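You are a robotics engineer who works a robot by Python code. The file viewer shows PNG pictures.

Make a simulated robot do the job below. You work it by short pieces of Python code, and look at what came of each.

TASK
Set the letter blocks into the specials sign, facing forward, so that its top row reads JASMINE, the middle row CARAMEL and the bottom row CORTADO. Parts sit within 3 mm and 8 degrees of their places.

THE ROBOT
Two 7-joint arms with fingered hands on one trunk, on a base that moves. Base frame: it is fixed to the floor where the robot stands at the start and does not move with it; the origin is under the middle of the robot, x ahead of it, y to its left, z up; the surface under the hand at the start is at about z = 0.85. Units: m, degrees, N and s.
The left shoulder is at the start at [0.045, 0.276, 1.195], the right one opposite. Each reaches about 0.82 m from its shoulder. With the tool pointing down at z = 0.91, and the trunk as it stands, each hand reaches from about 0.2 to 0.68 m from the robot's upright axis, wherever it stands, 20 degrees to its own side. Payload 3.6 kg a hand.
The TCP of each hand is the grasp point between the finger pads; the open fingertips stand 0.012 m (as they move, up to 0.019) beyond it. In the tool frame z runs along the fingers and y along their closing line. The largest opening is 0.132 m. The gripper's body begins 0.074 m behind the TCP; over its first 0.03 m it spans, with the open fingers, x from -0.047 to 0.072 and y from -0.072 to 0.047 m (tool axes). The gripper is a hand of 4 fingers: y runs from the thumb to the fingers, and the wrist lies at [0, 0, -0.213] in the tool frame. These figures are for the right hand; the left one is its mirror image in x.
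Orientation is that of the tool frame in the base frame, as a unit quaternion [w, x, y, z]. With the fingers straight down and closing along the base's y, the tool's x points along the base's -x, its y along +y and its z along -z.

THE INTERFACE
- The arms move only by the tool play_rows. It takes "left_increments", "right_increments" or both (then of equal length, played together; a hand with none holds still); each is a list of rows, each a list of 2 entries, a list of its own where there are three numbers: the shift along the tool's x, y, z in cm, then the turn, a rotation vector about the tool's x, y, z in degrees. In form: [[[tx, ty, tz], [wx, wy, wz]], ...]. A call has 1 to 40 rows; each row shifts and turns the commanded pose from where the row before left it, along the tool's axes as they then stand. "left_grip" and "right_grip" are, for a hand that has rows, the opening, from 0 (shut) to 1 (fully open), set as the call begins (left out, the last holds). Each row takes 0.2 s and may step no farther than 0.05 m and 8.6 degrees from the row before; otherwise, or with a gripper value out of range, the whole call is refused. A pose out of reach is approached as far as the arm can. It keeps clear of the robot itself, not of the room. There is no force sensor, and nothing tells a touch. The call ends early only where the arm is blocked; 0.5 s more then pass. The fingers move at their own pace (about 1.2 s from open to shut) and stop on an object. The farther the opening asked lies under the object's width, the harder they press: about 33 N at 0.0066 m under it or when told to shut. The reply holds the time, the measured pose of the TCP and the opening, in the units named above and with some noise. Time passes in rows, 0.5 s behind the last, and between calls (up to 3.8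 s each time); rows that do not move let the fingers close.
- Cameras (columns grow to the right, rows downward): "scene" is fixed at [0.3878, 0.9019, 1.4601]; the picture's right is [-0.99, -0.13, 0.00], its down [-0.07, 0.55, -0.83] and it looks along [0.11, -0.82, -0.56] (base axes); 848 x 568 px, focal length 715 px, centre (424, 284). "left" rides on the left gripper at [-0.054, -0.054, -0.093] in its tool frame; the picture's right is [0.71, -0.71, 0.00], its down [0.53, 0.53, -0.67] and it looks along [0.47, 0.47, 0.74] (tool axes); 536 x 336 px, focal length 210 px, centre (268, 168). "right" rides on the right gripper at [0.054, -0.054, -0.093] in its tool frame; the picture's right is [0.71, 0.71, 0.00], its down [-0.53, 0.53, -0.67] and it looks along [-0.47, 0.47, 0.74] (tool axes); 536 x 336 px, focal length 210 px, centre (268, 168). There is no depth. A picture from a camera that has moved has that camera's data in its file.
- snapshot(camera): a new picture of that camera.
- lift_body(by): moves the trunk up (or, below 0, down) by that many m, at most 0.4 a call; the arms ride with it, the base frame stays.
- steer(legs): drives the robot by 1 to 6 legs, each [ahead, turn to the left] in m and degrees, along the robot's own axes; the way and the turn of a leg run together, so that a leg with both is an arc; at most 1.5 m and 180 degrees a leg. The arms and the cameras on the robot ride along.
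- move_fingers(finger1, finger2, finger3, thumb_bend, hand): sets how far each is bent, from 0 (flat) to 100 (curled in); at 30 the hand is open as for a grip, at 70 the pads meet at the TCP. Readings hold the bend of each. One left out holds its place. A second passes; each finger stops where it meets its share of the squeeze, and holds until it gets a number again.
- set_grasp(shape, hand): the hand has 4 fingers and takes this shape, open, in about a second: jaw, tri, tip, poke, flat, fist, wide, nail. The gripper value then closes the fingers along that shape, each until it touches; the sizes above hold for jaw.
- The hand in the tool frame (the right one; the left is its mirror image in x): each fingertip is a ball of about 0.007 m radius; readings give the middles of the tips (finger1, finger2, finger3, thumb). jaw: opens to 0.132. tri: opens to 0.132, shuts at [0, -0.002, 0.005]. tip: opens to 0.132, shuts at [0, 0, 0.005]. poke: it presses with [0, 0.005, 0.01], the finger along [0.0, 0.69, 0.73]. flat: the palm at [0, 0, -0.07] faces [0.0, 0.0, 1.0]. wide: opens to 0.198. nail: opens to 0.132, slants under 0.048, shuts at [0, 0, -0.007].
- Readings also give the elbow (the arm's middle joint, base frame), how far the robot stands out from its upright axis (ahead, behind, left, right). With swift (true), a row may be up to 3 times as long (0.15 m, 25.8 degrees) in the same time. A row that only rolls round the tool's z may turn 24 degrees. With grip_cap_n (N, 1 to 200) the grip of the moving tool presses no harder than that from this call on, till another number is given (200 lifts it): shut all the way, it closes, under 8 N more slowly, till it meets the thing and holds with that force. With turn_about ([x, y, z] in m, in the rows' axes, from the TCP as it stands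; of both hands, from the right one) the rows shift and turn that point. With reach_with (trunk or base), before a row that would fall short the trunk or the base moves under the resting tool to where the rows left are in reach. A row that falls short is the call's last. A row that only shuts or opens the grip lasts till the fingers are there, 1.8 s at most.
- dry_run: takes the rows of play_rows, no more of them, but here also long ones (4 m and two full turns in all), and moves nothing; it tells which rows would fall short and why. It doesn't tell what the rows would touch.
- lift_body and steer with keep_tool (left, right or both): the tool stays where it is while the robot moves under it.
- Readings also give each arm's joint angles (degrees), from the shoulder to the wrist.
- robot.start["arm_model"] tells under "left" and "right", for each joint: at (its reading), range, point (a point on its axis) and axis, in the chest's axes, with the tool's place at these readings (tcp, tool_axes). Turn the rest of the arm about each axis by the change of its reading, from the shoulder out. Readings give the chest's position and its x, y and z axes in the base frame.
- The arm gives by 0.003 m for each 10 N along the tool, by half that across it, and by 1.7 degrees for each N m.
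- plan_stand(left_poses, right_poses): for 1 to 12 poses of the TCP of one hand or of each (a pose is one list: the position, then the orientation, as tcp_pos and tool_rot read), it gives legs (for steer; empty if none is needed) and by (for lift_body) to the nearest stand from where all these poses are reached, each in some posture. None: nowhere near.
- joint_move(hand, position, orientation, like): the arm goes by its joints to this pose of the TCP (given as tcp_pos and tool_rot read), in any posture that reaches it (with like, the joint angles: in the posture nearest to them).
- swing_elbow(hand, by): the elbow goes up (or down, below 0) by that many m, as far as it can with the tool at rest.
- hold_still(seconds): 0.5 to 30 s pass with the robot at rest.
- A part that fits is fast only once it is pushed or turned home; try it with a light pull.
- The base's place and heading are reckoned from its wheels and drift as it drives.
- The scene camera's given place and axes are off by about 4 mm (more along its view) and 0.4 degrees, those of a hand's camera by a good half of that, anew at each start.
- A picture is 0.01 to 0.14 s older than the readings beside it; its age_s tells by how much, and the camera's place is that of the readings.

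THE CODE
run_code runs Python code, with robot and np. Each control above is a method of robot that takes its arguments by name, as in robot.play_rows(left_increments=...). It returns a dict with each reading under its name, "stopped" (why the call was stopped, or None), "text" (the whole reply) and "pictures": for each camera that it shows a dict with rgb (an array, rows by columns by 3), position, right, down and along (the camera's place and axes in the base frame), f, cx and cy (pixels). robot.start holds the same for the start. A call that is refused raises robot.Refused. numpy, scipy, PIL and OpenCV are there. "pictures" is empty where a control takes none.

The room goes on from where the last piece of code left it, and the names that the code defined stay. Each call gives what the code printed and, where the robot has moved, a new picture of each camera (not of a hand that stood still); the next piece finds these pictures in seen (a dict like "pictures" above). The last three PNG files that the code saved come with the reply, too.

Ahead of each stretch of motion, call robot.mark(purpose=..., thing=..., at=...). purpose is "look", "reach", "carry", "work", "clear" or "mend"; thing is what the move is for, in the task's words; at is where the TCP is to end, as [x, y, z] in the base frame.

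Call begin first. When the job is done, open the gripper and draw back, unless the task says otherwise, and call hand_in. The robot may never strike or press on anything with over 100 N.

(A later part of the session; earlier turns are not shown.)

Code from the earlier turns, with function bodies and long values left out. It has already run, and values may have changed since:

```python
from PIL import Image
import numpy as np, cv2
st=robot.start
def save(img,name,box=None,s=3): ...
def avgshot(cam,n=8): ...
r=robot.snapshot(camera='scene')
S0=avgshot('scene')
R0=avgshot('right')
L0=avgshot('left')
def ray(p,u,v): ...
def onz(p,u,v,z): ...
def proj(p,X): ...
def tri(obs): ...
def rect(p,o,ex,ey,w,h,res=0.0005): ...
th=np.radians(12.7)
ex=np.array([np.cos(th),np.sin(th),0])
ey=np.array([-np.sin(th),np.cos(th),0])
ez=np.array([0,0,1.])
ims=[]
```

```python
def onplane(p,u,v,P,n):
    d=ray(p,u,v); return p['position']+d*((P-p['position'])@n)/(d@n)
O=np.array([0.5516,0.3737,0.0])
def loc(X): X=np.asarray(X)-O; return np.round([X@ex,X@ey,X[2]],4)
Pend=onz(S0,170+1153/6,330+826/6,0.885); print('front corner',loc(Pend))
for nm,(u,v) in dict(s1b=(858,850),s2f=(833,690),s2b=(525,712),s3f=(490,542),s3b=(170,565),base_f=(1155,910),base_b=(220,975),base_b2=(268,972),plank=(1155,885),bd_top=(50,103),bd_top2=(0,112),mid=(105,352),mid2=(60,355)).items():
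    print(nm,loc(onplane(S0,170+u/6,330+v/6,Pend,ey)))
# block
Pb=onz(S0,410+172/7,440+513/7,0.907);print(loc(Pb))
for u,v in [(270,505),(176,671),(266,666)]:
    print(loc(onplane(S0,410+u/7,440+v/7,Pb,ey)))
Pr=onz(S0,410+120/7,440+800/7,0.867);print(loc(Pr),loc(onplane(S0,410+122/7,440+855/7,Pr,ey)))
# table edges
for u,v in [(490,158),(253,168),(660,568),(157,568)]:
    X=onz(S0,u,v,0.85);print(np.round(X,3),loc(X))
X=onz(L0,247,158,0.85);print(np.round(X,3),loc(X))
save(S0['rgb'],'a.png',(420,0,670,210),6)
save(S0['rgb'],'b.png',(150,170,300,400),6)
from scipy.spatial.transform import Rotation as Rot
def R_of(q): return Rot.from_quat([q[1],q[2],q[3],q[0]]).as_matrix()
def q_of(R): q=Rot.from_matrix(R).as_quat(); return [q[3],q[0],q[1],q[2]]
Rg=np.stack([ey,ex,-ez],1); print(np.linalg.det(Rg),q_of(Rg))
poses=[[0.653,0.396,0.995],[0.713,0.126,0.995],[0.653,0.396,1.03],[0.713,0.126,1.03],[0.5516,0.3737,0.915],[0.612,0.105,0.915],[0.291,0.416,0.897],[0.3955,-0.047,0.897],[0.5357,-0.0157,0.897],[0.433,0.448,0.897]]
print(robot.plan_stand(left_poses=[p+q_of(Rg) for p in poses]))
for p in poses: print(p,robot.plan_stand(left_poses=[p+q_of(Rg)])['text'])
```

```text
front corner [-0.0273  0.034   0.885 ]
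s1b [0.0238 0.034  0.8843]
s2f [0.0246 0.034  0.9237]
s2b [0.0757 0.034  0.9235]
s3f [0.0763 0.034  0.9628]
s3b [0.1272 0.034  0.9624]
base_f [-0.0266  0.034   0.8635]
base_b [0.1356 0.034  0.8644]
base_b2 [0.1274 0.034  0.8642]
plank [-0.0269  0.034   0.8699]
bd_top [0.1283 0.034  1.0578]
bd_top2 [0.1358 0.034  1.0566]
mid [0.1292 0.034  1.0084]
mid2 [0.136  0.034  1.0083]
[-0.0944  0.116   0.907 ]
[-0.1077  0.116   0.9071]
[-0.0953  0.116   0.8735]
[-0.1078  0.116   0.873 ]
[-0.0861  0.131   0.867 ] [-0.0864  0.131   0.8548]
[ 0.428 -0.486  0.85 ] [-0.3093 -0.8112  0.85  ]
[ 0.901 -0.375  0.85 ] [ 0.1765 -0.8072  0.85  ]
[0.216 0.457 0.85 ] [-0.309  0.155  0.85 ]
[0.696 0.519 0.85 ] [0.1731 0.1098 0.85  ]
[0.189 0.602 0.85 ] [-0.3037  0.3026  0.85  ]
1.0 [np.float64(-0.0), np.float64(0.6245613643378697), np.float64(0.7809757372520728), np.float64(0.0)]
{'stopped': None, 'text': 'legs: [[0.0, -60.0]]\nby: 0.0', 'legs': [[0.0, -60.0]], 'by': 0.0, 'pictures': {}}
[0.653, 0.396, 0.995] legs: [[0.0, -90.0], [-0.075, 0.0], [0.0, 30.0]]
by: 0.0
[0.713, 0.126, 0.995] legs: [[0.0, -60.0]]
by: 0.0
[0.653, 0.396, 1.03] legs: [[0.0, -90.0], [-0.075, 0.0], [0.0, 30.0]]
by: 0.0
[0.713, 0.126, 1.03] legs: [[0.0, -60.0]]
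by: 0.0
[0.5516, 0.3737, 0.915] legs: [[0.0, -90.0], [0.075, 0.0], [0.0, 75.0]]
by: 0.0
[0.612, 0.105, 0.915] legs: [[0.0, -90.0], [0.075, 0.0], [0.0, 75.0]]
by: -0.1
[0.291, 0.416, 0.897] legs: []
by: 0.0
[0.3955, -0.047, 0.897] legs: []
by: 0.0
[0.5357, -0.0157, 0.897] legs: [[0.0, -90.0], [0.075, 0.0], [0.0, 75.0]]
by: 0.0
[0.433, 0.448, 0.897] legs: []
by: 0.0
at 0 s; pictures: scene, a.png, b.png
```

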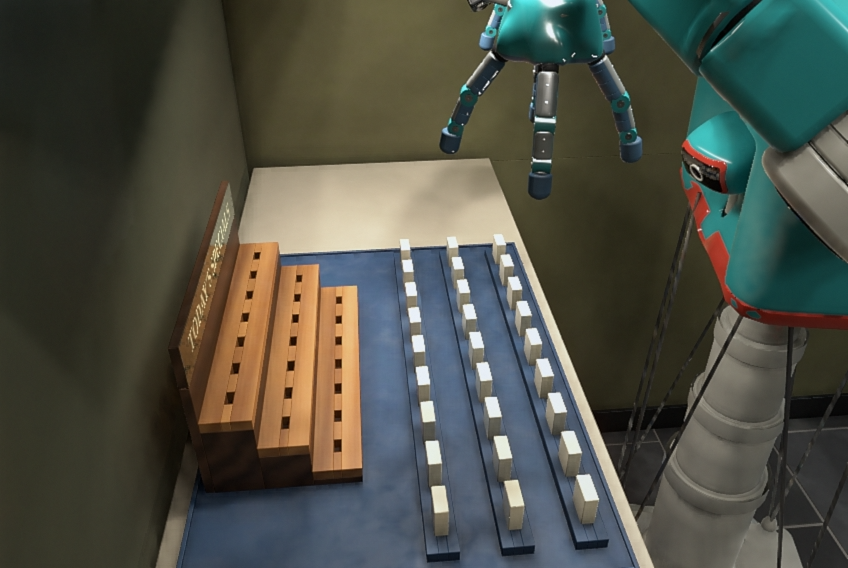

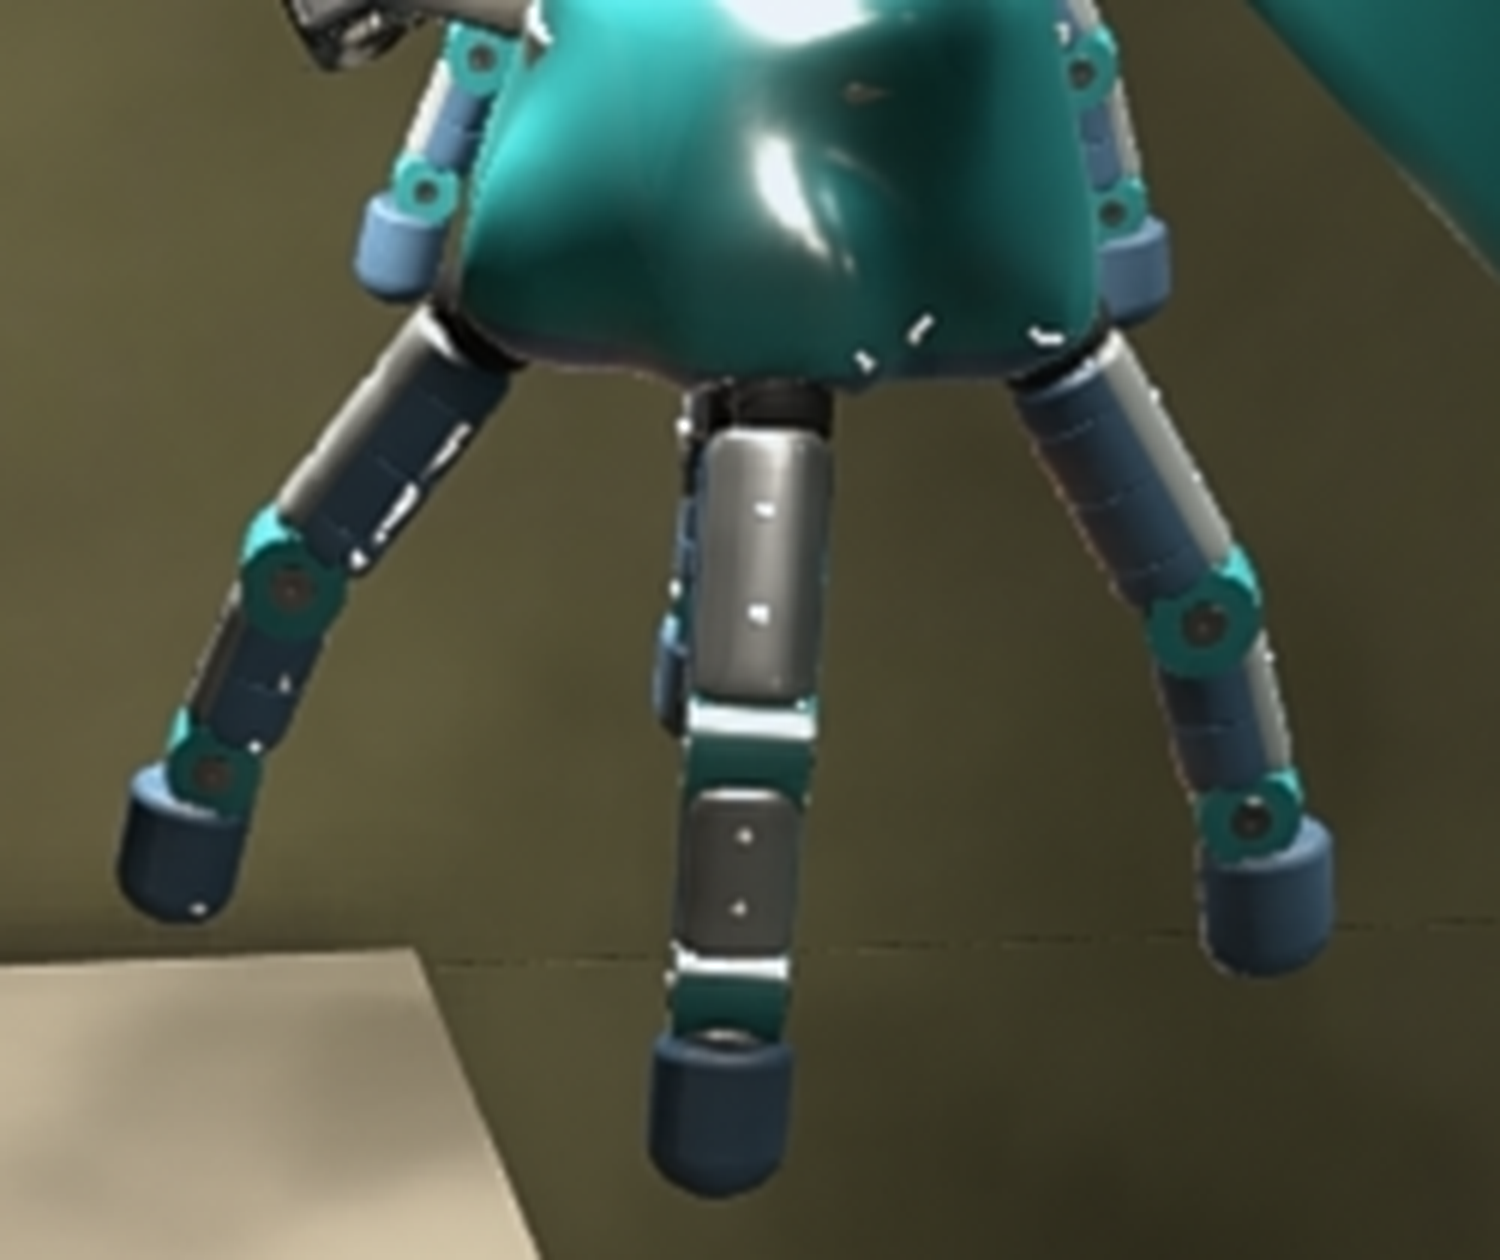

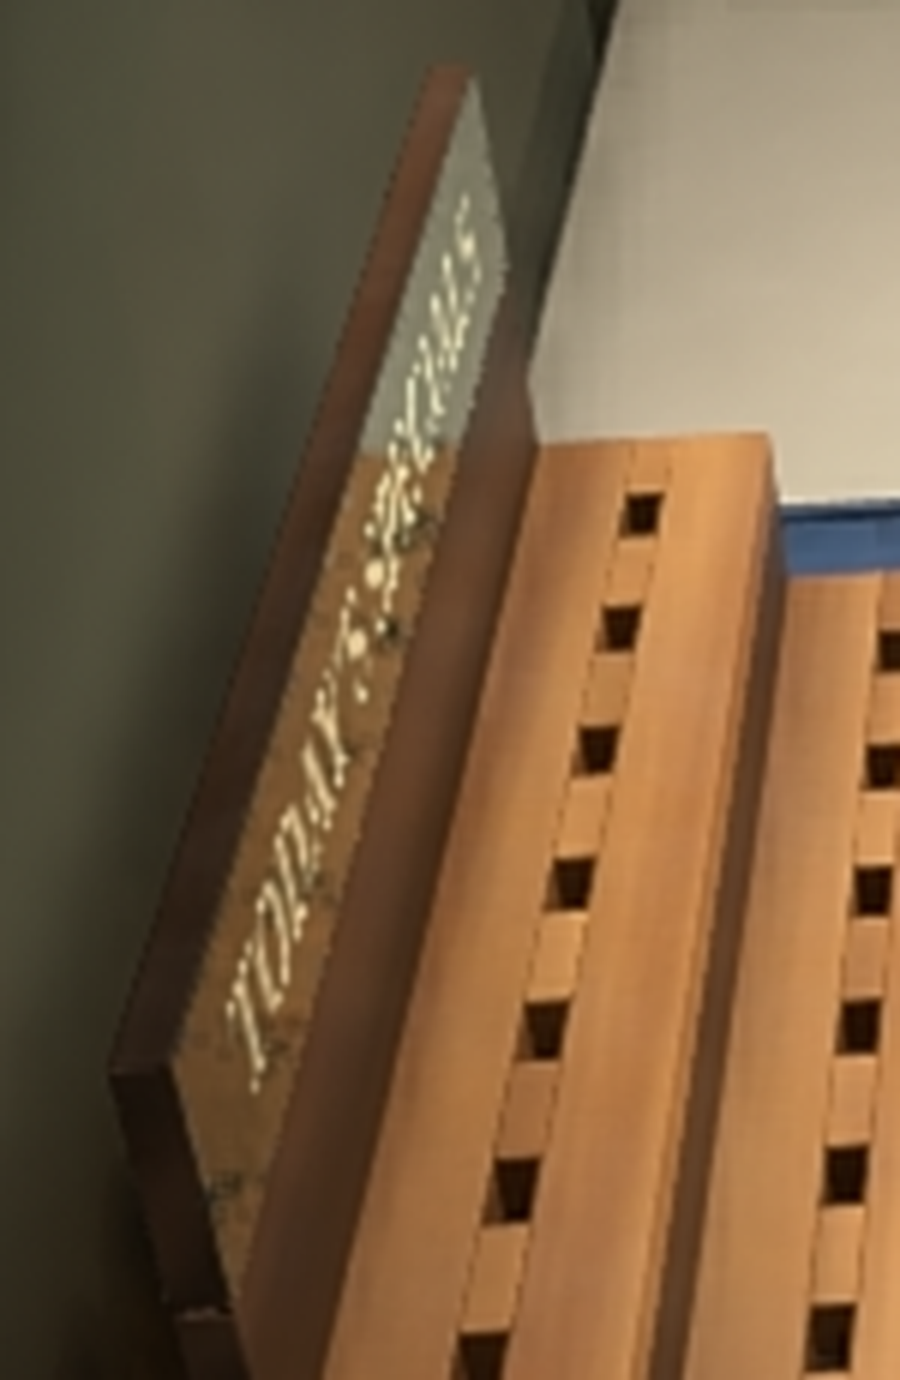

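```python
T=np.array(st['left_tcp_pos'])
for nm,(u,v) in dict(b1=(487,335),m1=(291,587),d1=(211,772),t1=(181,858),b3=(1058,350),m3=(1203,622),d3=(1250,818),t3=(1266,910),palmL=(462,280),palmR=(1100,300),tipL=(118,850),tipR=(245,860),l1a=(335,425),l1b=(435,490),l2a=(205,655),l2b=(305,690)).items():
    X=onplane(S0,420+u/6,v/6,T,np.array([0,1.,0]));print(nm,np.round(X-T,4))
for z in [0,0.05,0.1,0.15,0.2,0.25,0.3]:
    print(z,np.round(onz(L0,130+915/4,315/4,z),3),np.round(onz(R0,170+740/5,120/5,z),3),np.round(onz(R0,170+785/5,82/5,z),3),np.round(onz(R0,170+672/5,25/5,z),3))
g=lambda im,gam:(255*(im/255.)**gam).astype(np.uint8)
save(g(L0['img'],0.6),'a.png',(230,0,536,200),5)
save(g(R0['img'],0.7),'b.png',(230,0,536,260),5)
save(g(S0['img'],0.6),'c.png',(0,0,848,568),1.8)
```

```text
b1 [0.0333 0.     0.0676]
m1 [0.0574 0.     0.0332]
d1 [0.0675 0.     0.0066]
t1 [ 0.0714  0.     -0.0062]
b3 [-0.0391  0.      0.0683]
m3 [-0.0623  0.      0.0338]
d3 [-0.0725  0.      0.0071]
t3 [-0.0766  0.     -0.0059]
palmL [0.0369 0.     0.0744]
palmR [-0.0434 -0.      0.0748]
tipL [ 0.0803  0.     -0.0055]
tipR [ 0.0625  0.     -0.0061]
l1a [0.0524 0.     0.0551]
l1b [0.0389 0.     0.0471]
l2a [0.0688 0.     0.0232]
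l2b [0.055  0.     0.0189]
0 [-0.297  0.211  0.   ] [0.24  0.249 0.   ] [0.188 0.255 0.   ] [0.241 0.137 0.   ]
0.05 [-0.27   0.214  0.05 ] [0.242 0.237 0.05 ] [0.193 0.243 0.05 ] [0.243 0.129 0.05 ]
0.1 [-0.243  0.217  0.1  ] [0.245 0.225 0.1  ] [0.197 0.231 0.1  ] [0.245 0.122 0.1  ]
0.15 [-0.216  0.22   0.15 ] [0.247 0.213 0.15 ] [0.201 0.219 0.15 ] [0.248 0.114 0.15 ]
0.2 [-0.188  0.223  0.2  ] [0.249 0.201 0.2  ] [0.205 0.207 0.2  ] [0.25  0.107 0.2  ]
0.25 [-0.161  0.226  0.25 ] [0.252 0.19  0.25 ] [0.21  0.194 0.25 ] [0.252 0.099 0.25 ]
0.3 [-0.134  0.228  0.3  ] [0.254 0.178 0.3  ] [0.214 0.182 0.3  ] [0.255 0.092 0.3  ]
at 0 s; pictures: a.png, b.png, c.png
```

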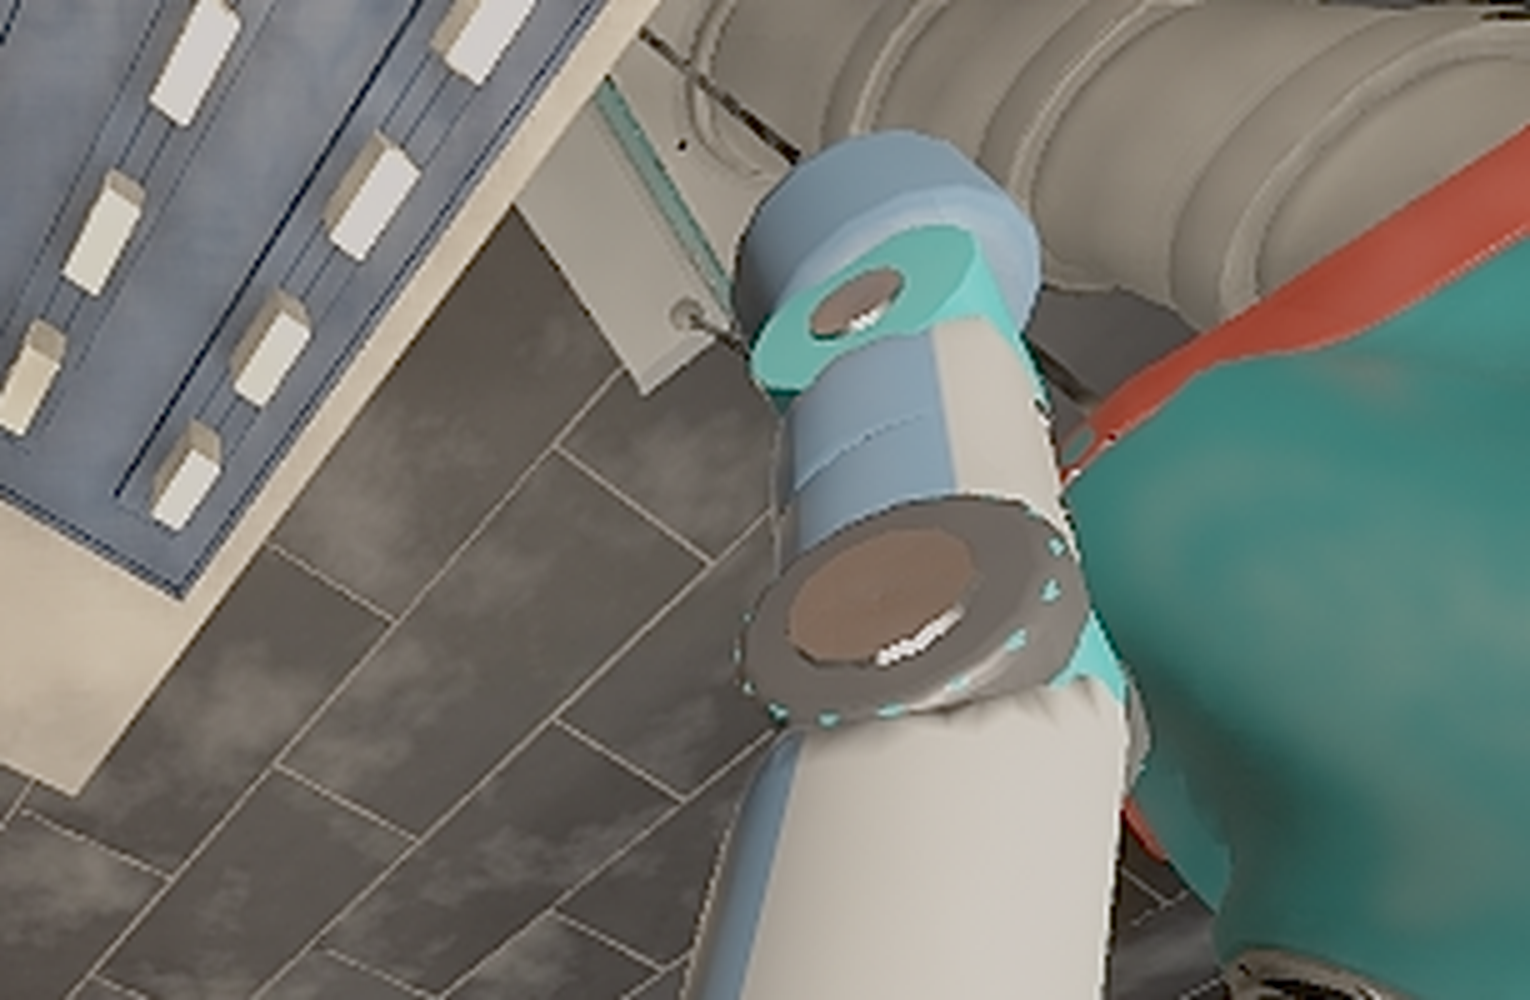

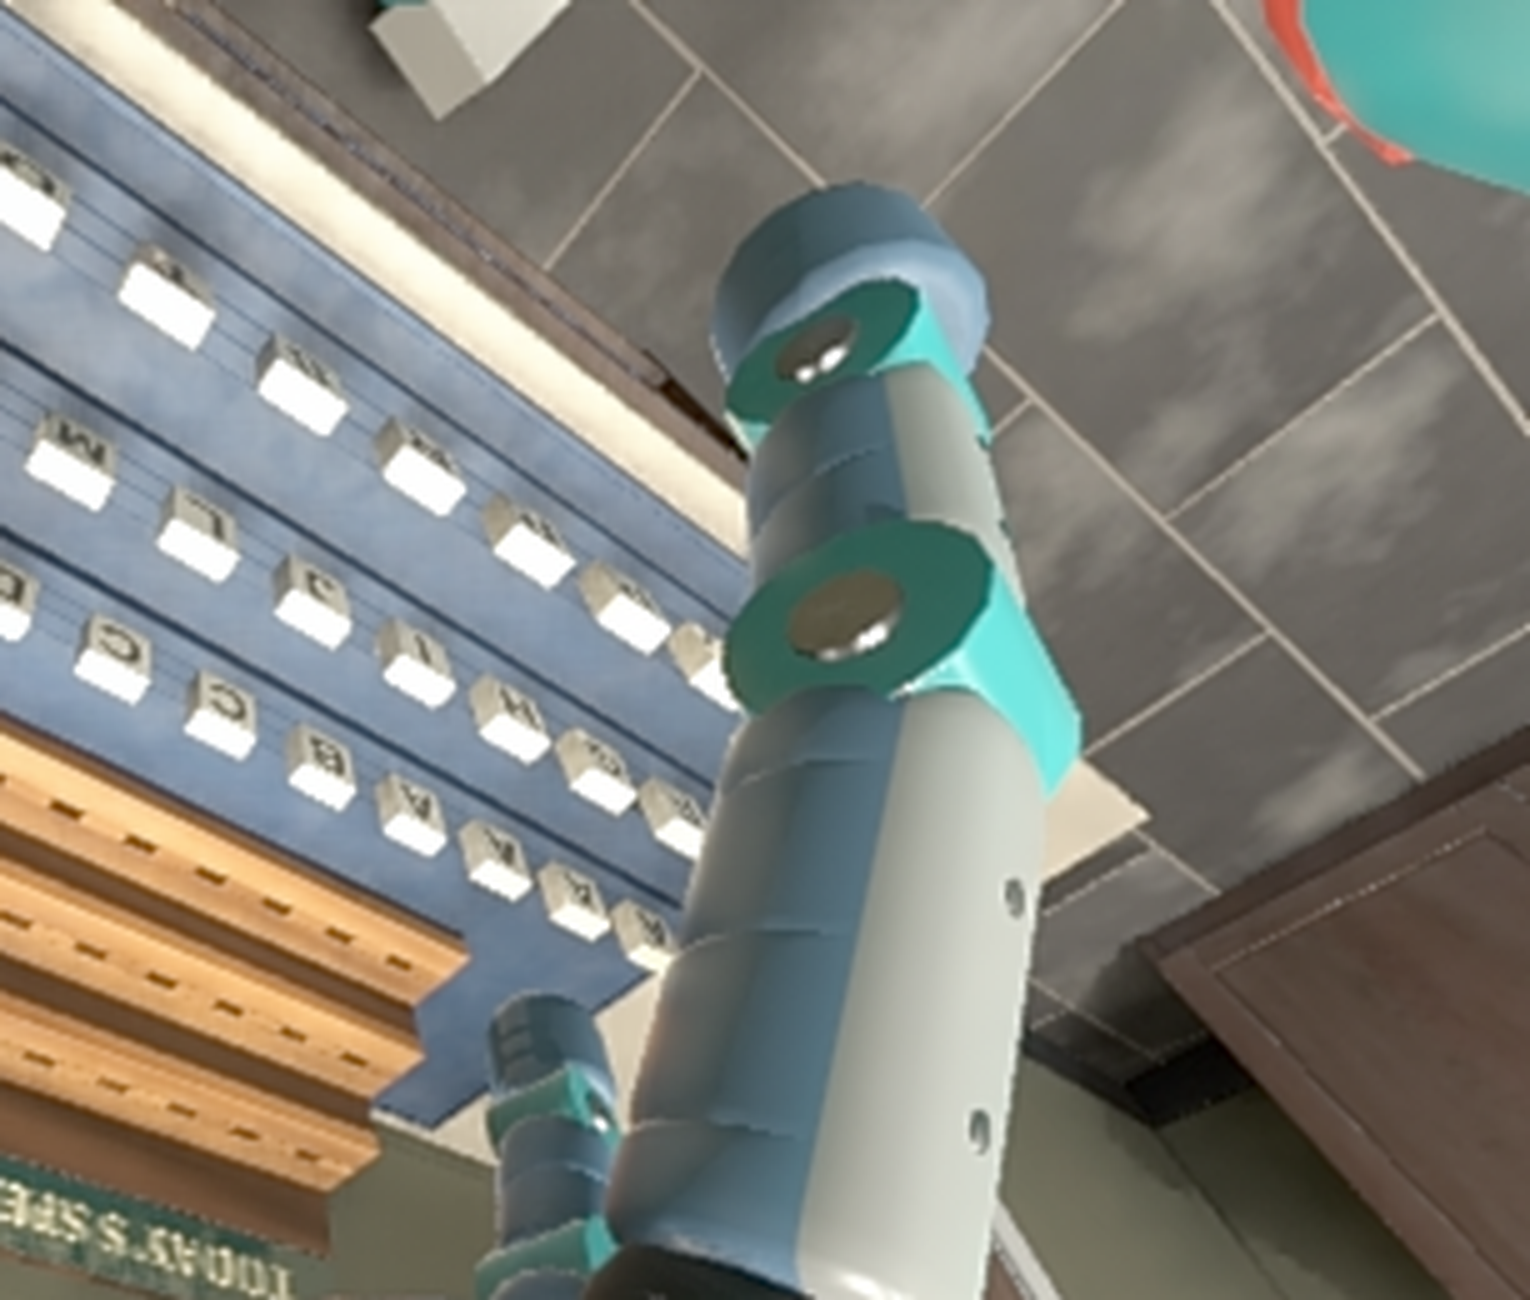

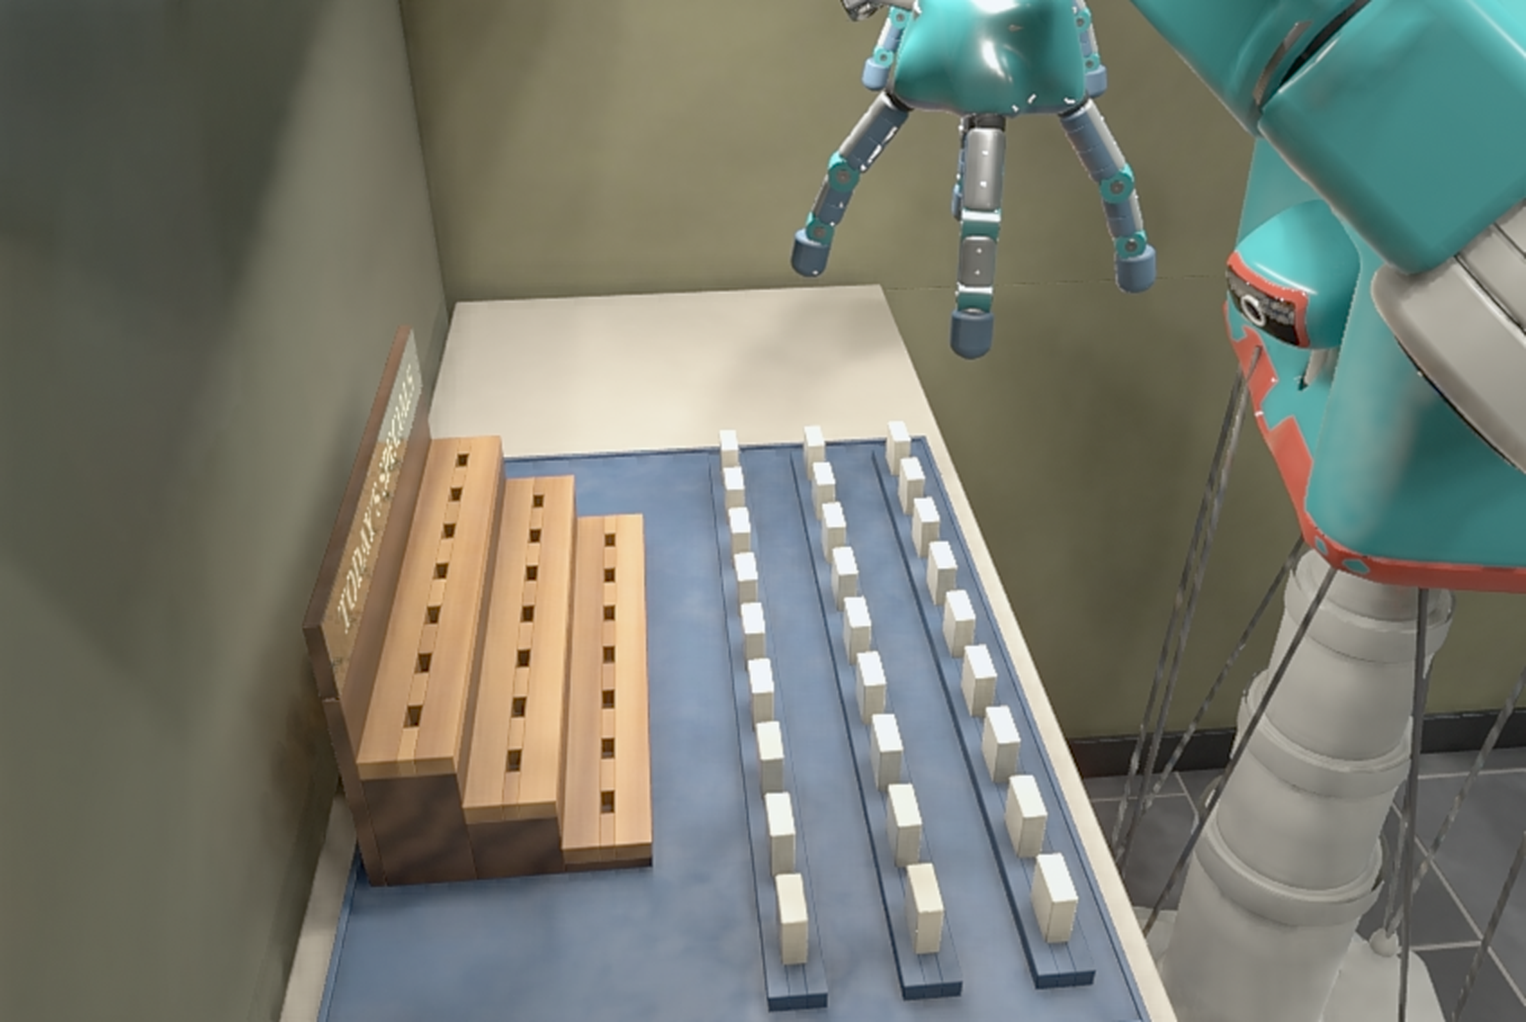

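```python
def rows_to(p0,R0_,p1,R1_,step=0.04,astep=8.0,n=None):
    p0=np.asarray(p0,float);p1=np.asarray(p1,float)
    rv=Rot.from_matrix(R0_.T@R1_).as_rotvec()
    if n is None: n=int(max(1,np.ceil(np.linalg.norm(p1-p0)/step),np.ceil(np.degrees(np.linalg.norm(rv))/astep)))
    rows=[];R=R0_
    for i in range(n):
        rows.append([list(R.T@(p1-p0)/n*100),list(np.degrees(rv)/n)])
        R=R@Rot.from_rotvec(rv/n).as_matrix()
    return rows
def Rtool(tilt,spin):
    # spin 0: tool y along +ey (side pinch); spin 90: tool y along +ex
    R=np.stack([-ex,ey,-ez],1)
    return Rot.from_rotvec(-ey*np.radians(tilt)).as_matrix()@R@Rot.from_rotvec([0,0,np.radians(spin)]).as_matrix()
print(Rtool(30,0)[:,2],Rtool(0,90)[:,1])
pL=np.array(st['left_tcp_pos']);RL=R_of(st['left_tool_rot'])
for nm,P in dict(topR=[0.713,0.126,1.015],topL=[0.653,0.396,1.015],midR=[0.662,0.115,0.975],botR=[0.612,0.105,0.935],E=[0.536,-0.016,0.912],N=[0.291,0.416,0.912],Rr=[0.343,0.184,0.912]).items():
    for tilt,spin in [(0,90),(15,90),(35,0),(45,0)]:
        r=robot.dry_run(left_increments=rows_to(pL,RL,P,Rtool(tilt,spin)))
        print(nm,tilt,spin,r['text'])
```

```text
[ 0.48776727  0.1099231  -0.8660254 ] [0.97553454 0.2198462  0.        ]
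topR 0 90 left hand would fall short: row 10, 11, 12 (row 10: the arm is stretched; short by 0.027 m and 4.0 degrees; no clear posture reaches the last pose from here; it does with the base 0.2 m ahead and 0.0 to the left; with reach_with the robot looks for a place from which the rows are in reach)
left fingertips at the last pose, as now bent (base frame): [[0.728, 0.055, 1.013], [0.783, 0.142, 1.013], [0.696, 0.197, 1.012], [0.641, 0.11, 1.012]]
topR 15 90 left hand would fall short: row 11, 12 (row 11: the arm is stretched; short by 0.008 m and 1.0 degrees; no clear posture reaches the last pose from here; it does with the base 0.1 m ahead and 0.0 to the left; it does with the tool turned by [7.0, -29.0, 0.0] degrees about the base axes; with reach_with the robot looks for a place from which the rows are in reach)
left fingertips at the last pose, as now bent (base frame): [[0.729, 0.055, 1.013], [0.782, 0.142, 1.032], [0.697, 0.198, 1.013], [0.645, 0.111, 0.994]]
topR 35 0 every row is in reach
left fingertips at the last pose, as now bent (base frame): [[0.773, 0.14, 1.055], [0.699, 0.198, 1.013], [0.657, 0.113, 0.971], [0.731, 0.056, 1.014]]
topR 45 0 every row is in reach
left fingertips at the last pose, as now bent (base frame): [[0.766, 0.139, 1.066], [0.7, 0.198, 1.014], [0.665, 0.116, 0.962], [0.732, 0.056, 1.014]]
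topL 0 90 left hand would fall short: row 10 (row 10: the arm is stretched; short by 0.022 m and 5.0 degrees; no clear posture reaches the last pose from here; it does with the base 0.1 m ahead and 0.0 to the left; it does with the tool turned by [25.0, -16.0, 0.0] degrees about the base axes; with reach_with the robot looks for a place from which the rows are in reach)
left fingertips at the last pose, as now bent (base frame): [[0.668, 0.325, 1.012], [0.723, 0.412, 1.012], [0.636, 0.467, 1.012], [0.581, 0.38, 1.012]]
topL 15 90 every row is in reach
left fingertips at the last pose, as now bent (base frame): [[0.669, 0.325, 1.012], [0.722, 0.412, 1.031], [0.637, 0.468, 1.012], [0.584, 0.381, 0.993]]
topL 35 0 every row is in reach
left fingertips at the last pose, as now bent (base frame): [[0.713, 0.41, 1.055], [0.638, 0.468, 1.013], [0.596, 0.384, 0.971], [0.671, 0.326, 1.013]]
topL 45 0 every row is in reach
left fingertips at the last pose, as now bent (base frame): [[0.705, 0.408, 1.065], [0.639, 0.468, 1.013], [0.605, 0.385, 0.962], [0.671, 0.326, 1.013]]
midR 0 90 left hand would fall short: row 11, 12 (row 11: the arm is stretched; short by 0.008 m and 1.0 degrees; no clear posture reaches the last pose from here; it does with the base 0.1 m ahead and 0.0 to the left; it does with the tool turned by [7.0, -29.0, 0.0] degrees about the base axes; with reach_with the robot looks for a place from which the rows are in reach)
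left fingertips at the last pose, as now bent (base frame): [[0.677, 0.044, 0.973], [0.732, 0.131, 0.972], [0.645, 0.186, 0.972], [0.59, 0.099, 0.972]]
midR 15 90 every row is in reach
left fingertips at the last pose, as now bent (base frame): [[0.679, 0.044, 0.973], [0.731, 0.131, 0.992], [0.646, 0.186, 0.973], [0.594, 0.1, 0.954]]
midR 35 0 every row is in reach
left fingertips at the last pose, as now bent (base frame): [[0.722, 0.129, 1.015], [0.648, 0.187, 0.973], [0.606, 0.102, 0.932], [0.68, 0.044, 0.974]]
midR 45 0 every row is in reach
left fingertips at the last pose, as now bent (base frame): [[0.715, 0.127, 1.025], [0.648, 0.187, 0.974], [0.614, 0.104, 0.922], [0.681, 0.045, 0.974]]
botR 0 90 every row is in reach
left fingertips at the last pose, as now bent (base frame): [[0.627, 0.034, 0.932], [0.682, 0.121, 0.932], [0.595, 0.176, 0.932], [0.54, 0.089, 0.932]]
botR 15 90 every row is in reach
left fingertips at the last pose, as now bent (base frame): [[0.629, 0.034, 0.933], [0.681, 0.121, 0.952], [0.596, 0.176, 0.932], [0.544, 0.09, 0.914]]
botR 35 0 every row is in reach
left fingertips at the last pose, as now bent (base frame): [[0.672, 0.119, 0.975], [0.598, 0.177, 0.933], [0.556, 0.092, 0.892], [0.63, 0.034, 0.934]]
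botR 45 0 every row is in reach
left fingertips at the last pose, as now bent (base frame): [[0.665, 0.117, 0.985], [0.598, 0.177, 0.934], [0.564, 0.094, 0.882], [0.631, 0.035, 0.934]]
E 0 90 every row is in reach
left fingertips at the last pose, as now bent (base frame): [[0.551, -0.088, 0.91], [0.607, 0.0, 0.91], [0.519, 0.055, 0.909], [0.464, -0.032, 0.909]]
E 15 90 every row is in reach
left fingertips at the last pose, as now bent (base frame): [[0.553, -0.087, 0.91], [0.605, 0.0, 0.929], [0.521, 0.055, 0.909], [0.468, -0.032, 0.891]]
E 35 0 left hand would fall short: row 9, 10, 11, 12, 13 (row 9: the arm would meet the other arm; short by 0.011 m and 1.0 degrees; another posture of the arm reaches the last pose; with reach_with the robot looks for a place from which the rows are in reach)
left fingertips at the last pose, as now bent (base frame): [[0.596, -0.002, 0.952], [0.522, 0.056, 0.91], [0.48, -0.029, 0.868], [0.554, -0.087, 0.911]]
E 45 0 left hand would fall short: row 8, 9, 10, 11, 12, 13 (row 8: the arm would meet the other arm; short by 0.004 m and 0.0 degrees; another posture of the arm reaches the last pose; with reach_with the robot looks for a place from which the rows are in reach)
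left fingertips at the last pose, as now bent (base frame): [[0.589, -0.004, 0.963], [0.523, 0.055, 0.911], [0.488, -0.027, 0.86], [0.555, -0.087, 0.911]]
N 0 90 every row is in reach
left fingertips at the last pose, as now bent (base frame): [[0.306, 0.344, 0.909], [0.361, 0.432, 0.908], [0.274, 0.487, 0.908], [0.219, 0.4, 0.908]]
N 15 90 every row is in reach
left fingertips at the last pose, as now bent (base frame): [[0.307, 0.345, 0.909], [0.36, 0.431, 0.927], [0.275, 0.487, 0.908], [0.222, 0.4, 0.889]]
N 35 0 left hand would fall short: row 6, 7, 8, 9 (row 6: joint 4 at its end (1 is at the shoulder); short by 0.02 m and 2.0 degrees; the last pose is in reach with the trunk moved by 0.05 m; with reach_with the robot looks for a place from which the rows are in reach)
left fingertips at the last pose, as now bent (base frame): [[0.351, 0.43, 0.951], [0.277, 0.488, 0.909], [0.234, 0.403, 0.867], [0.309, 0.345, 0.909]]
N 45 0 left hand would fall short: row 5, 6, 7, 8, 9 (row 5: joint 4 at its end (1 is at the shoulder); short by 0.022 m and 3.0 degrees; the last pose is in reach with the trunk moved by 0.05 m; with reach_with the robot looks for a place from which the rows are in reach)
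left fingertips at the last pose, as now bent (base frame): [[0.344, 0.428, 0.961], [0.278, 0.488, 0.909], [0.243, 0.405, 0.858], [0.31, 0.345, 0.91]]
Rr 0 90 every row is in reach
left fingertips at the last pose, as now bent (base frame): [[0.358, 0.112, 0.909], [0.414, 0.2, 0.909], [0.326, 0.255, 0.908], [0.271, 0.168, 0.909]]
Rr 15 90 every row is in reach
left fingertips at the last pose, as now bent (base frame): [[0.359, 0.113, 0.909], [0.412, 0.2, 0.928], [0.327, 0.255, 0.909], [0.275, 0.168, 0.89]]
Rr 35 0 left hand would fall short: row 6, 7, 8, 9 (row 6: joint 4, 6 at its end (1 is at the shoulder); short by 0.01 m and 1.0 degrees; the last pose is in reach with the trunk moved by 0.05 m; with reach_with the robot looks for a place from which the rows are in reach)
left fingertips at the last pose, as now bent (base frame): [[0.403, 0.198, 0.951], [0.329, 0.256, 0.909], [0.286, 0.171, 0.868], [0.361, 0.113, 0.91]]
Rr 45 0 left hand would fall short: row 5, 6, 7, 8, 9 (row 5: joint 4, 6 at its end (1 is at the shoulder); short by 0.01 m and 1.0 degrees; the last pose is in reach with the trunk moved by 0.05 m; with reach_with the robot looks for a place from which the rows are in reach)
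left fingertips at the last pose, as now bent (base frame): [[0.396, 0.196, 0.962], [0.329, 0.256, 0.91], [0.295, 0.173, 0.858], [0.362, 0.113, 0.91]]
at 0 s; pictures: scene
```

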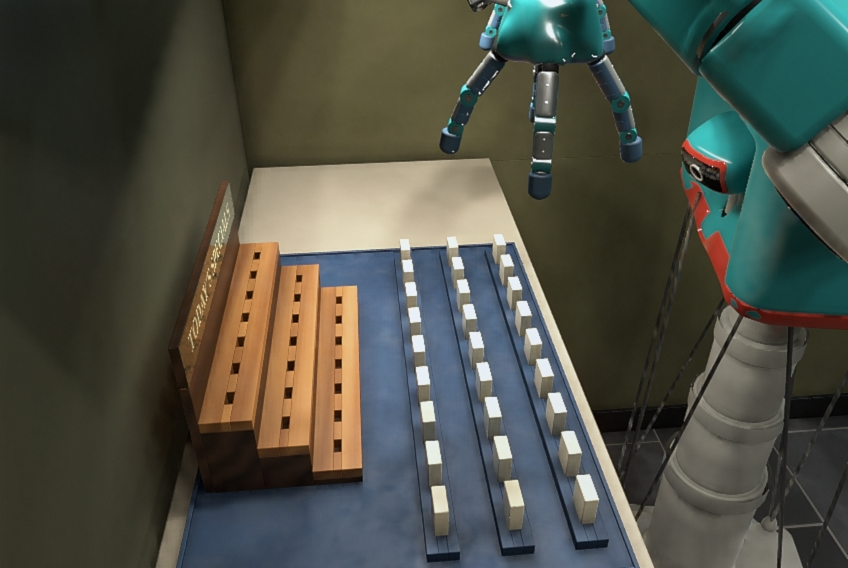

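```python
save(g(R0['img'],0.6),'a.png',(240,0,390,110),10)
for u,v in [(230+165/5,0),(230+400/5,185/5),(230+640/5,355/5),(230+660/5,355/5),(230+735/5,425/5)]:
    X=onz(R0,u,v,0);print(np.round(X,3),X@ex, X@ey)
for u,v in [(230+60/5,0),(230+700/5,440/5)]:
    X=onz(R0,u,v,0.85);print('edge',np.round(X,3),X@ex,X@ey)
print('cam',R0['position']@ex)
save(g(S0['img'],0.6),'b.png',(560,380,848,568),5)
```

```text
[ 0.372 -0.022  0.   ] 0.3578499114751839 -0.10279412577339829
[0.305 0.266 0.   ] 0.35589261522124027 0.19227475428519208
[0.21  0.607 0.   ] 0.3384510265212005 0.5461651493093056
[0.193 0.624 0.   ] 0.325766597974942 0.5662786031772723
[0.168 0.766 0.   ] 0.332706359778602 0.7100985093787656
edge [ 0.351 -0.073  0.85 ] 0.3269106234954047 -0.14811306099003602
edge [0.268 0.226 0.85 ] 0.3113575752854301 0.1610018889948751
cam 0.28034481733700956
at 0 s; pictures: a.png, b.png
```

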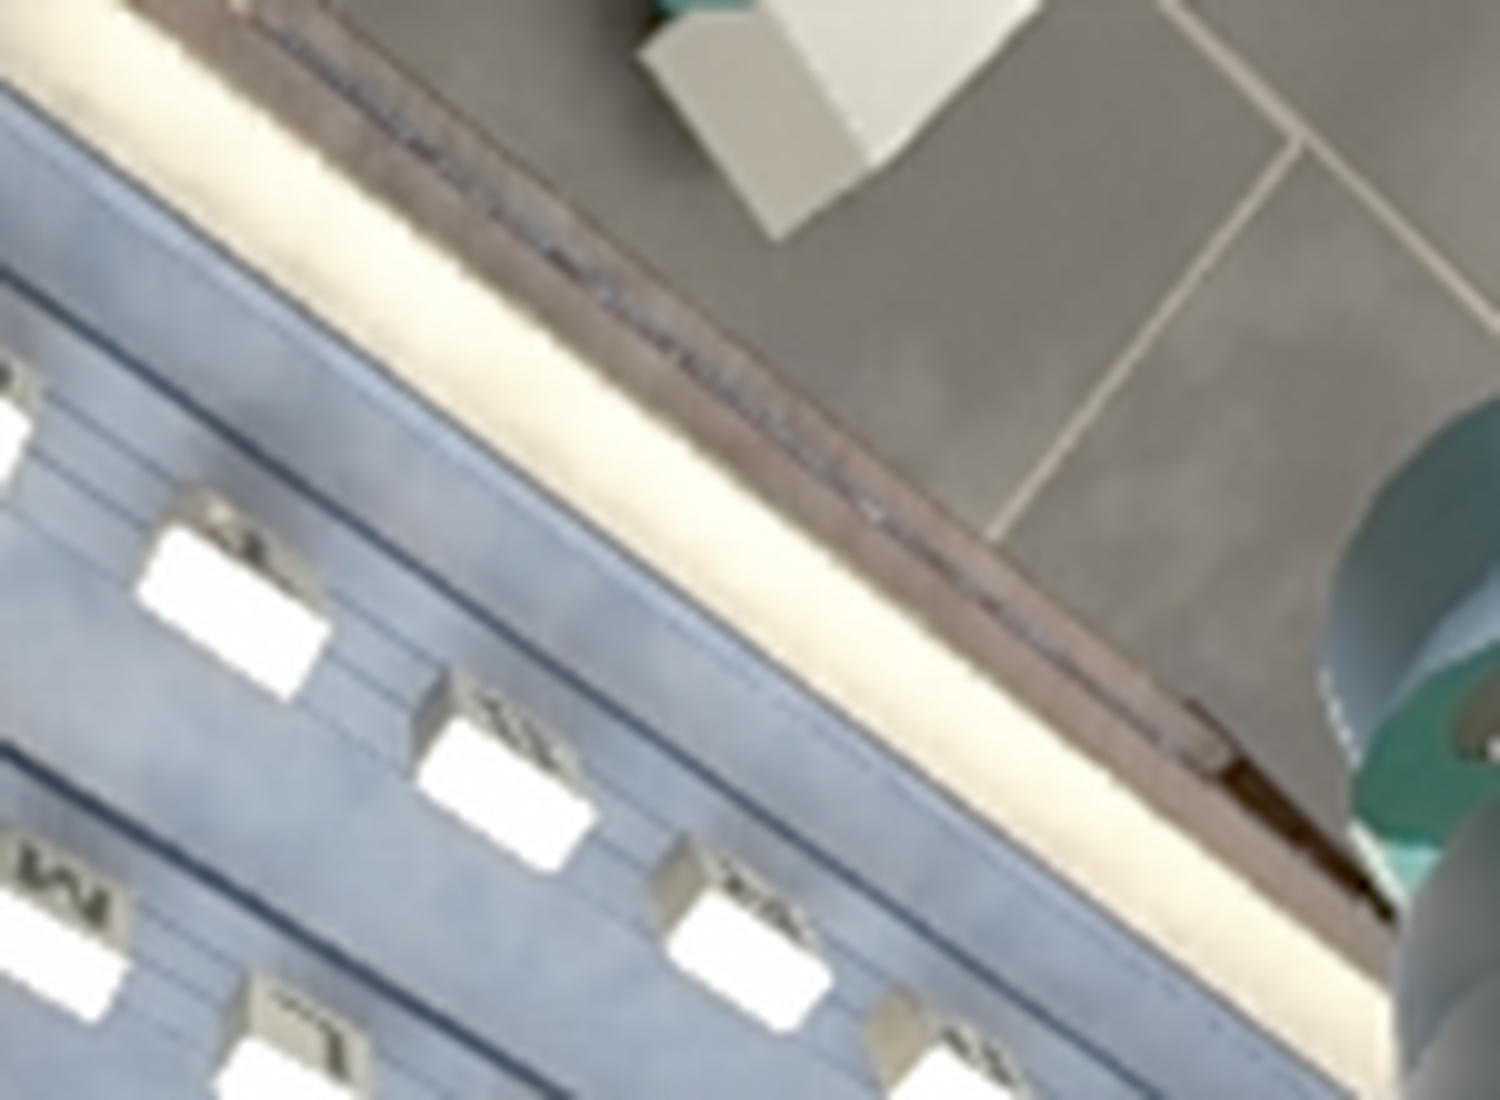

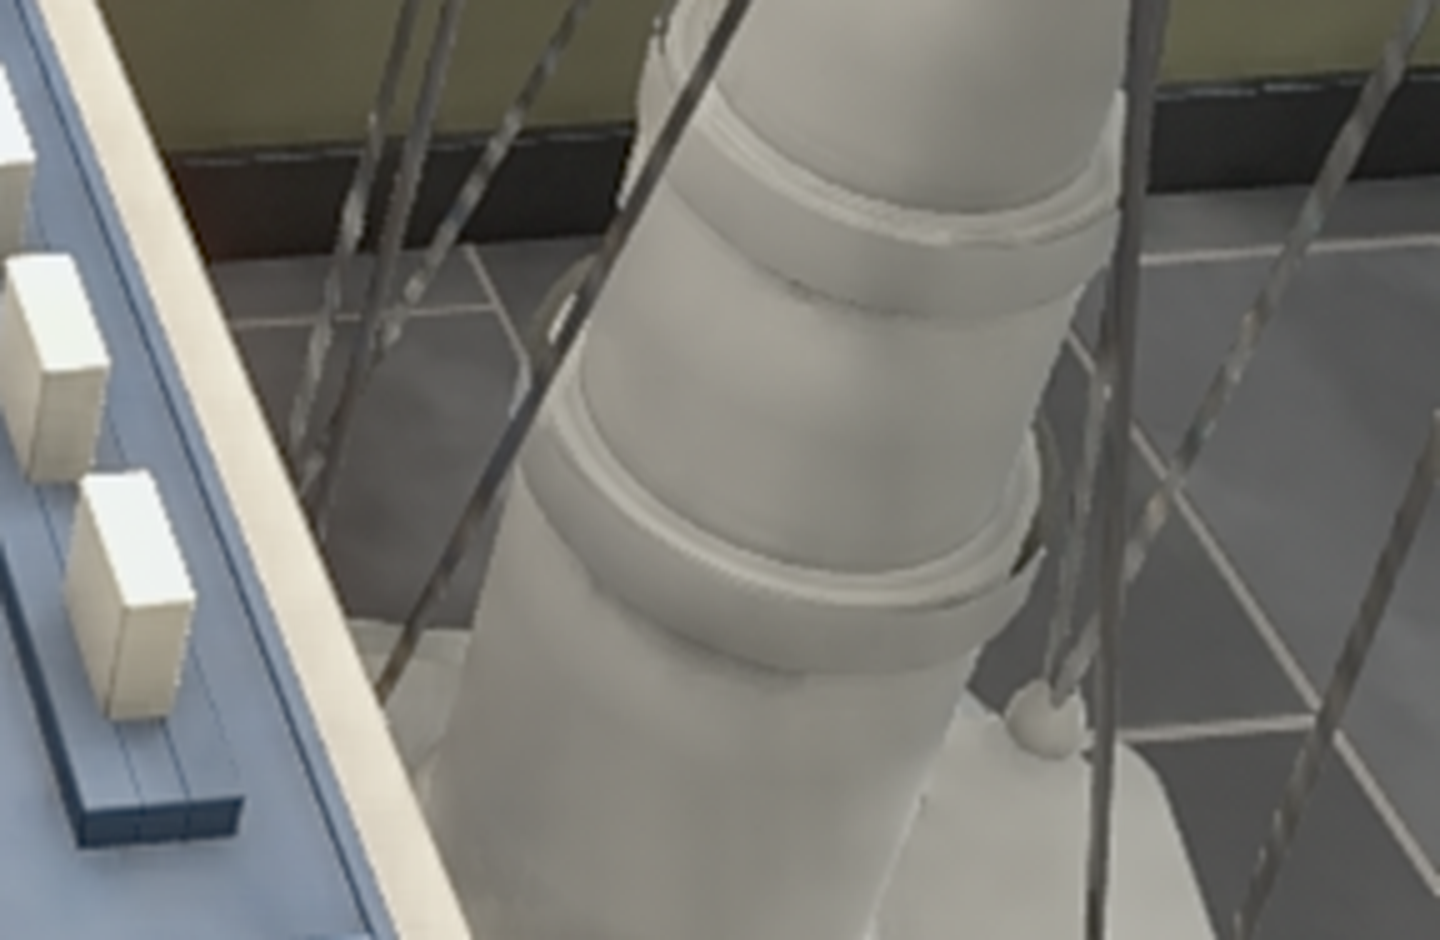

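```python
for u,v in [(240+12,0),(240+139,97),(240+33,0),(240+119,70.5)]:
    print([round(onz(R0,u,v,z)@ex,3) for z in (0.85,0.1,0.0)])
def hole0(r,i): return np.array([0.5516,0.3737,0.885])+r*(0.052*ex+0.04*ez)-i*0.046*ey
def blk0(r,i): return np.array([0.4325,0.449,0.908])-r*0.0725*ex-i*0.0597*ey
def emu(P,R,phi,dz):
    Q=Rot.from_rotvec([0,0,np.radians(phi)]).as_matrix();c=np.array([-0.0043,-0.0021,0])
    return Q@(np.asarray(P)-c)+c-dz*ez,Q@R
for phi,dz in [(20,0.0),(20,0.08),(17,0.06)]:
    print('---',phi,dz)
    for nm,P,t in [('topR',hole0(2,6)+0.045*ez-0.004*ex,4.5),('topRhi',hole0(2,6)+0.075*ez-0.004*ex,4.5),('topL',hole0(2,0)+0.045*ez,4.5),('midR',hole0(1,6)+0.045*ez,0),('botR',hole0(0,6)+0.045*ez,0),('botL',hole0(0,0)+0.045*ez,0)]+[('b%d%d'%(r,i),blk0(r,i)+h*ez,0) for r,i,h in [(0,0,0),(0,8,0),(1,0,0),(1,8,0),(2,0,0),(2,1,0),(2,2,0),(2,2,0.07),(2,3,0),(2,4,0),(2,4,0.07),(2,5,0),(2,7,0)]]:
        P2,R2=emu(P,Rtool(t,45),phi,dz)
        r=robot.dry_run(left_increments=rows_to(pL,RL,P2,R2))
        tx=r['text'].split('\n')[0]
        if 'every row' not in tx: print(nm,tx)
```

```text
[np.float64(0.318), np.float64(0.378), np.float64(0.387)]
[np.float64(0.314), np.float64(0.369), np.float64(0.377)]
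[np.float64(0.298), np.float64(0.328), np.float64(0.332)]
[np.float64(0.299), np.float64(0.329), np.float64(0.333)]
--- 20 0.0
b20 left hand would fall short: row 8, 9, 10 (row 8: joint 2, 4 at its end (1 is at the shoulder); short by 0.01 m and 0.0 degrees; another posture of the arm reaches the last pose; with reach_with the robot looks for a place from which the rows are in reach)
b21 left hand would fall short: row 7, 8, 9, 10 (row 7: joint 2, 4 at its end (1 is at the shoulder); short by 0.008 m and 0.0 degrees; the last pose is in reach with the trunk moved by 0.05 m; with reach_with the robot looks for a place from which the rows are in reach)
b22 left hand would fall short: row 8, 9, 10 (row 8: joint 2, 4 at its end (1 is at the shoulder); short by 0.031 m and 1.0 degrees; the last pose is in reach with the trunk moved by 0.05 m; with reach_with the robot looks for a place from which the rows are in reach)
b22 left hand would fall short: row 7, 8 (row 7: joint 2, 4 at its end (1 is at the shoulder); short by 0.039 m and 1.0 degrees; the last pose is in reach with the trunk moved by 0.1 m; with reach_with the robot looks for a place from which the rows are in reach)
b23 left hand would fall short: row 7, 8, 9 (row 7: joint 4 at its end (1 is at the shoulder); short by 0.024 m and 1.0 degrees; the last pose is in reach with the trunk moved by 0.05 m; with reach_with the robot looks for a place from which the rows are in reach)
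b24 left hand would fall short: row 8, 9 (row 8: joint 4, 6 at its end (1 is at the shoulder); short by 0.02 m and 1.0 degrees; another posture of the arm reaches the last pose; with reach_with the robot looks for a place from which the rows are in reach)
b24 left hand would fall short: row 7 (row 7: joint 4, 6 at its end (1 is at the shoulder); short by 0.04 m and 2.0 degrees; another posture of the arm reaches the last pose; with reach_with the robot looks for a place from which the rows are in reach)
--- 20 0.08
b22 left hand would fall short: row 9, 10, 11 (row 9: joint 4 at its end (1 is at the shoulder); short by 0.025 m and 1.0 degrees; another posture of the arm reaches the last pose; with reach_with the robot looks for a place from which the rows are in reach)
b22 left hand would fall short: row 8, 9, 10 (row 8: joint 2, 4 at its end (1 is at the shoulder); short by 0.032 m and 1.0 degrees; the last pose is in reach with the trunk moved by 0.05 m; with reach_with the robot looks for a place from which the rows are in reach)
b23 left hand would fall short: row 9 (row 9: joint 4, 6 at its end (1 is at the shoulder); short by 0.021 m and 1.0 degrees; another posture of the arm reaches the last pose; with reach_with the robot looks for a place from which the rows are in reach)
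b24 left hand would fall short: row 8, 9 (row 8: joint 4, 6 at its end (1 is at the shoulder); short by 0.015 m and 1.0 degrees; another posture of the arm reaches the last pose; with reach_with the robot looks for a place from which the rows are in reach)
--- 17 0.06
b22 left hand would fall short: row 9 (row 9: joint 1, 4 at its end (1 is at the shoulder); short by 0.011 m and 1.0 degrees; the last pose is in reach with the trunk moved by 0.05 m; with reach_with the robot looks for a place from which the rows are in reach)
at 0 s; pictures: scene
```

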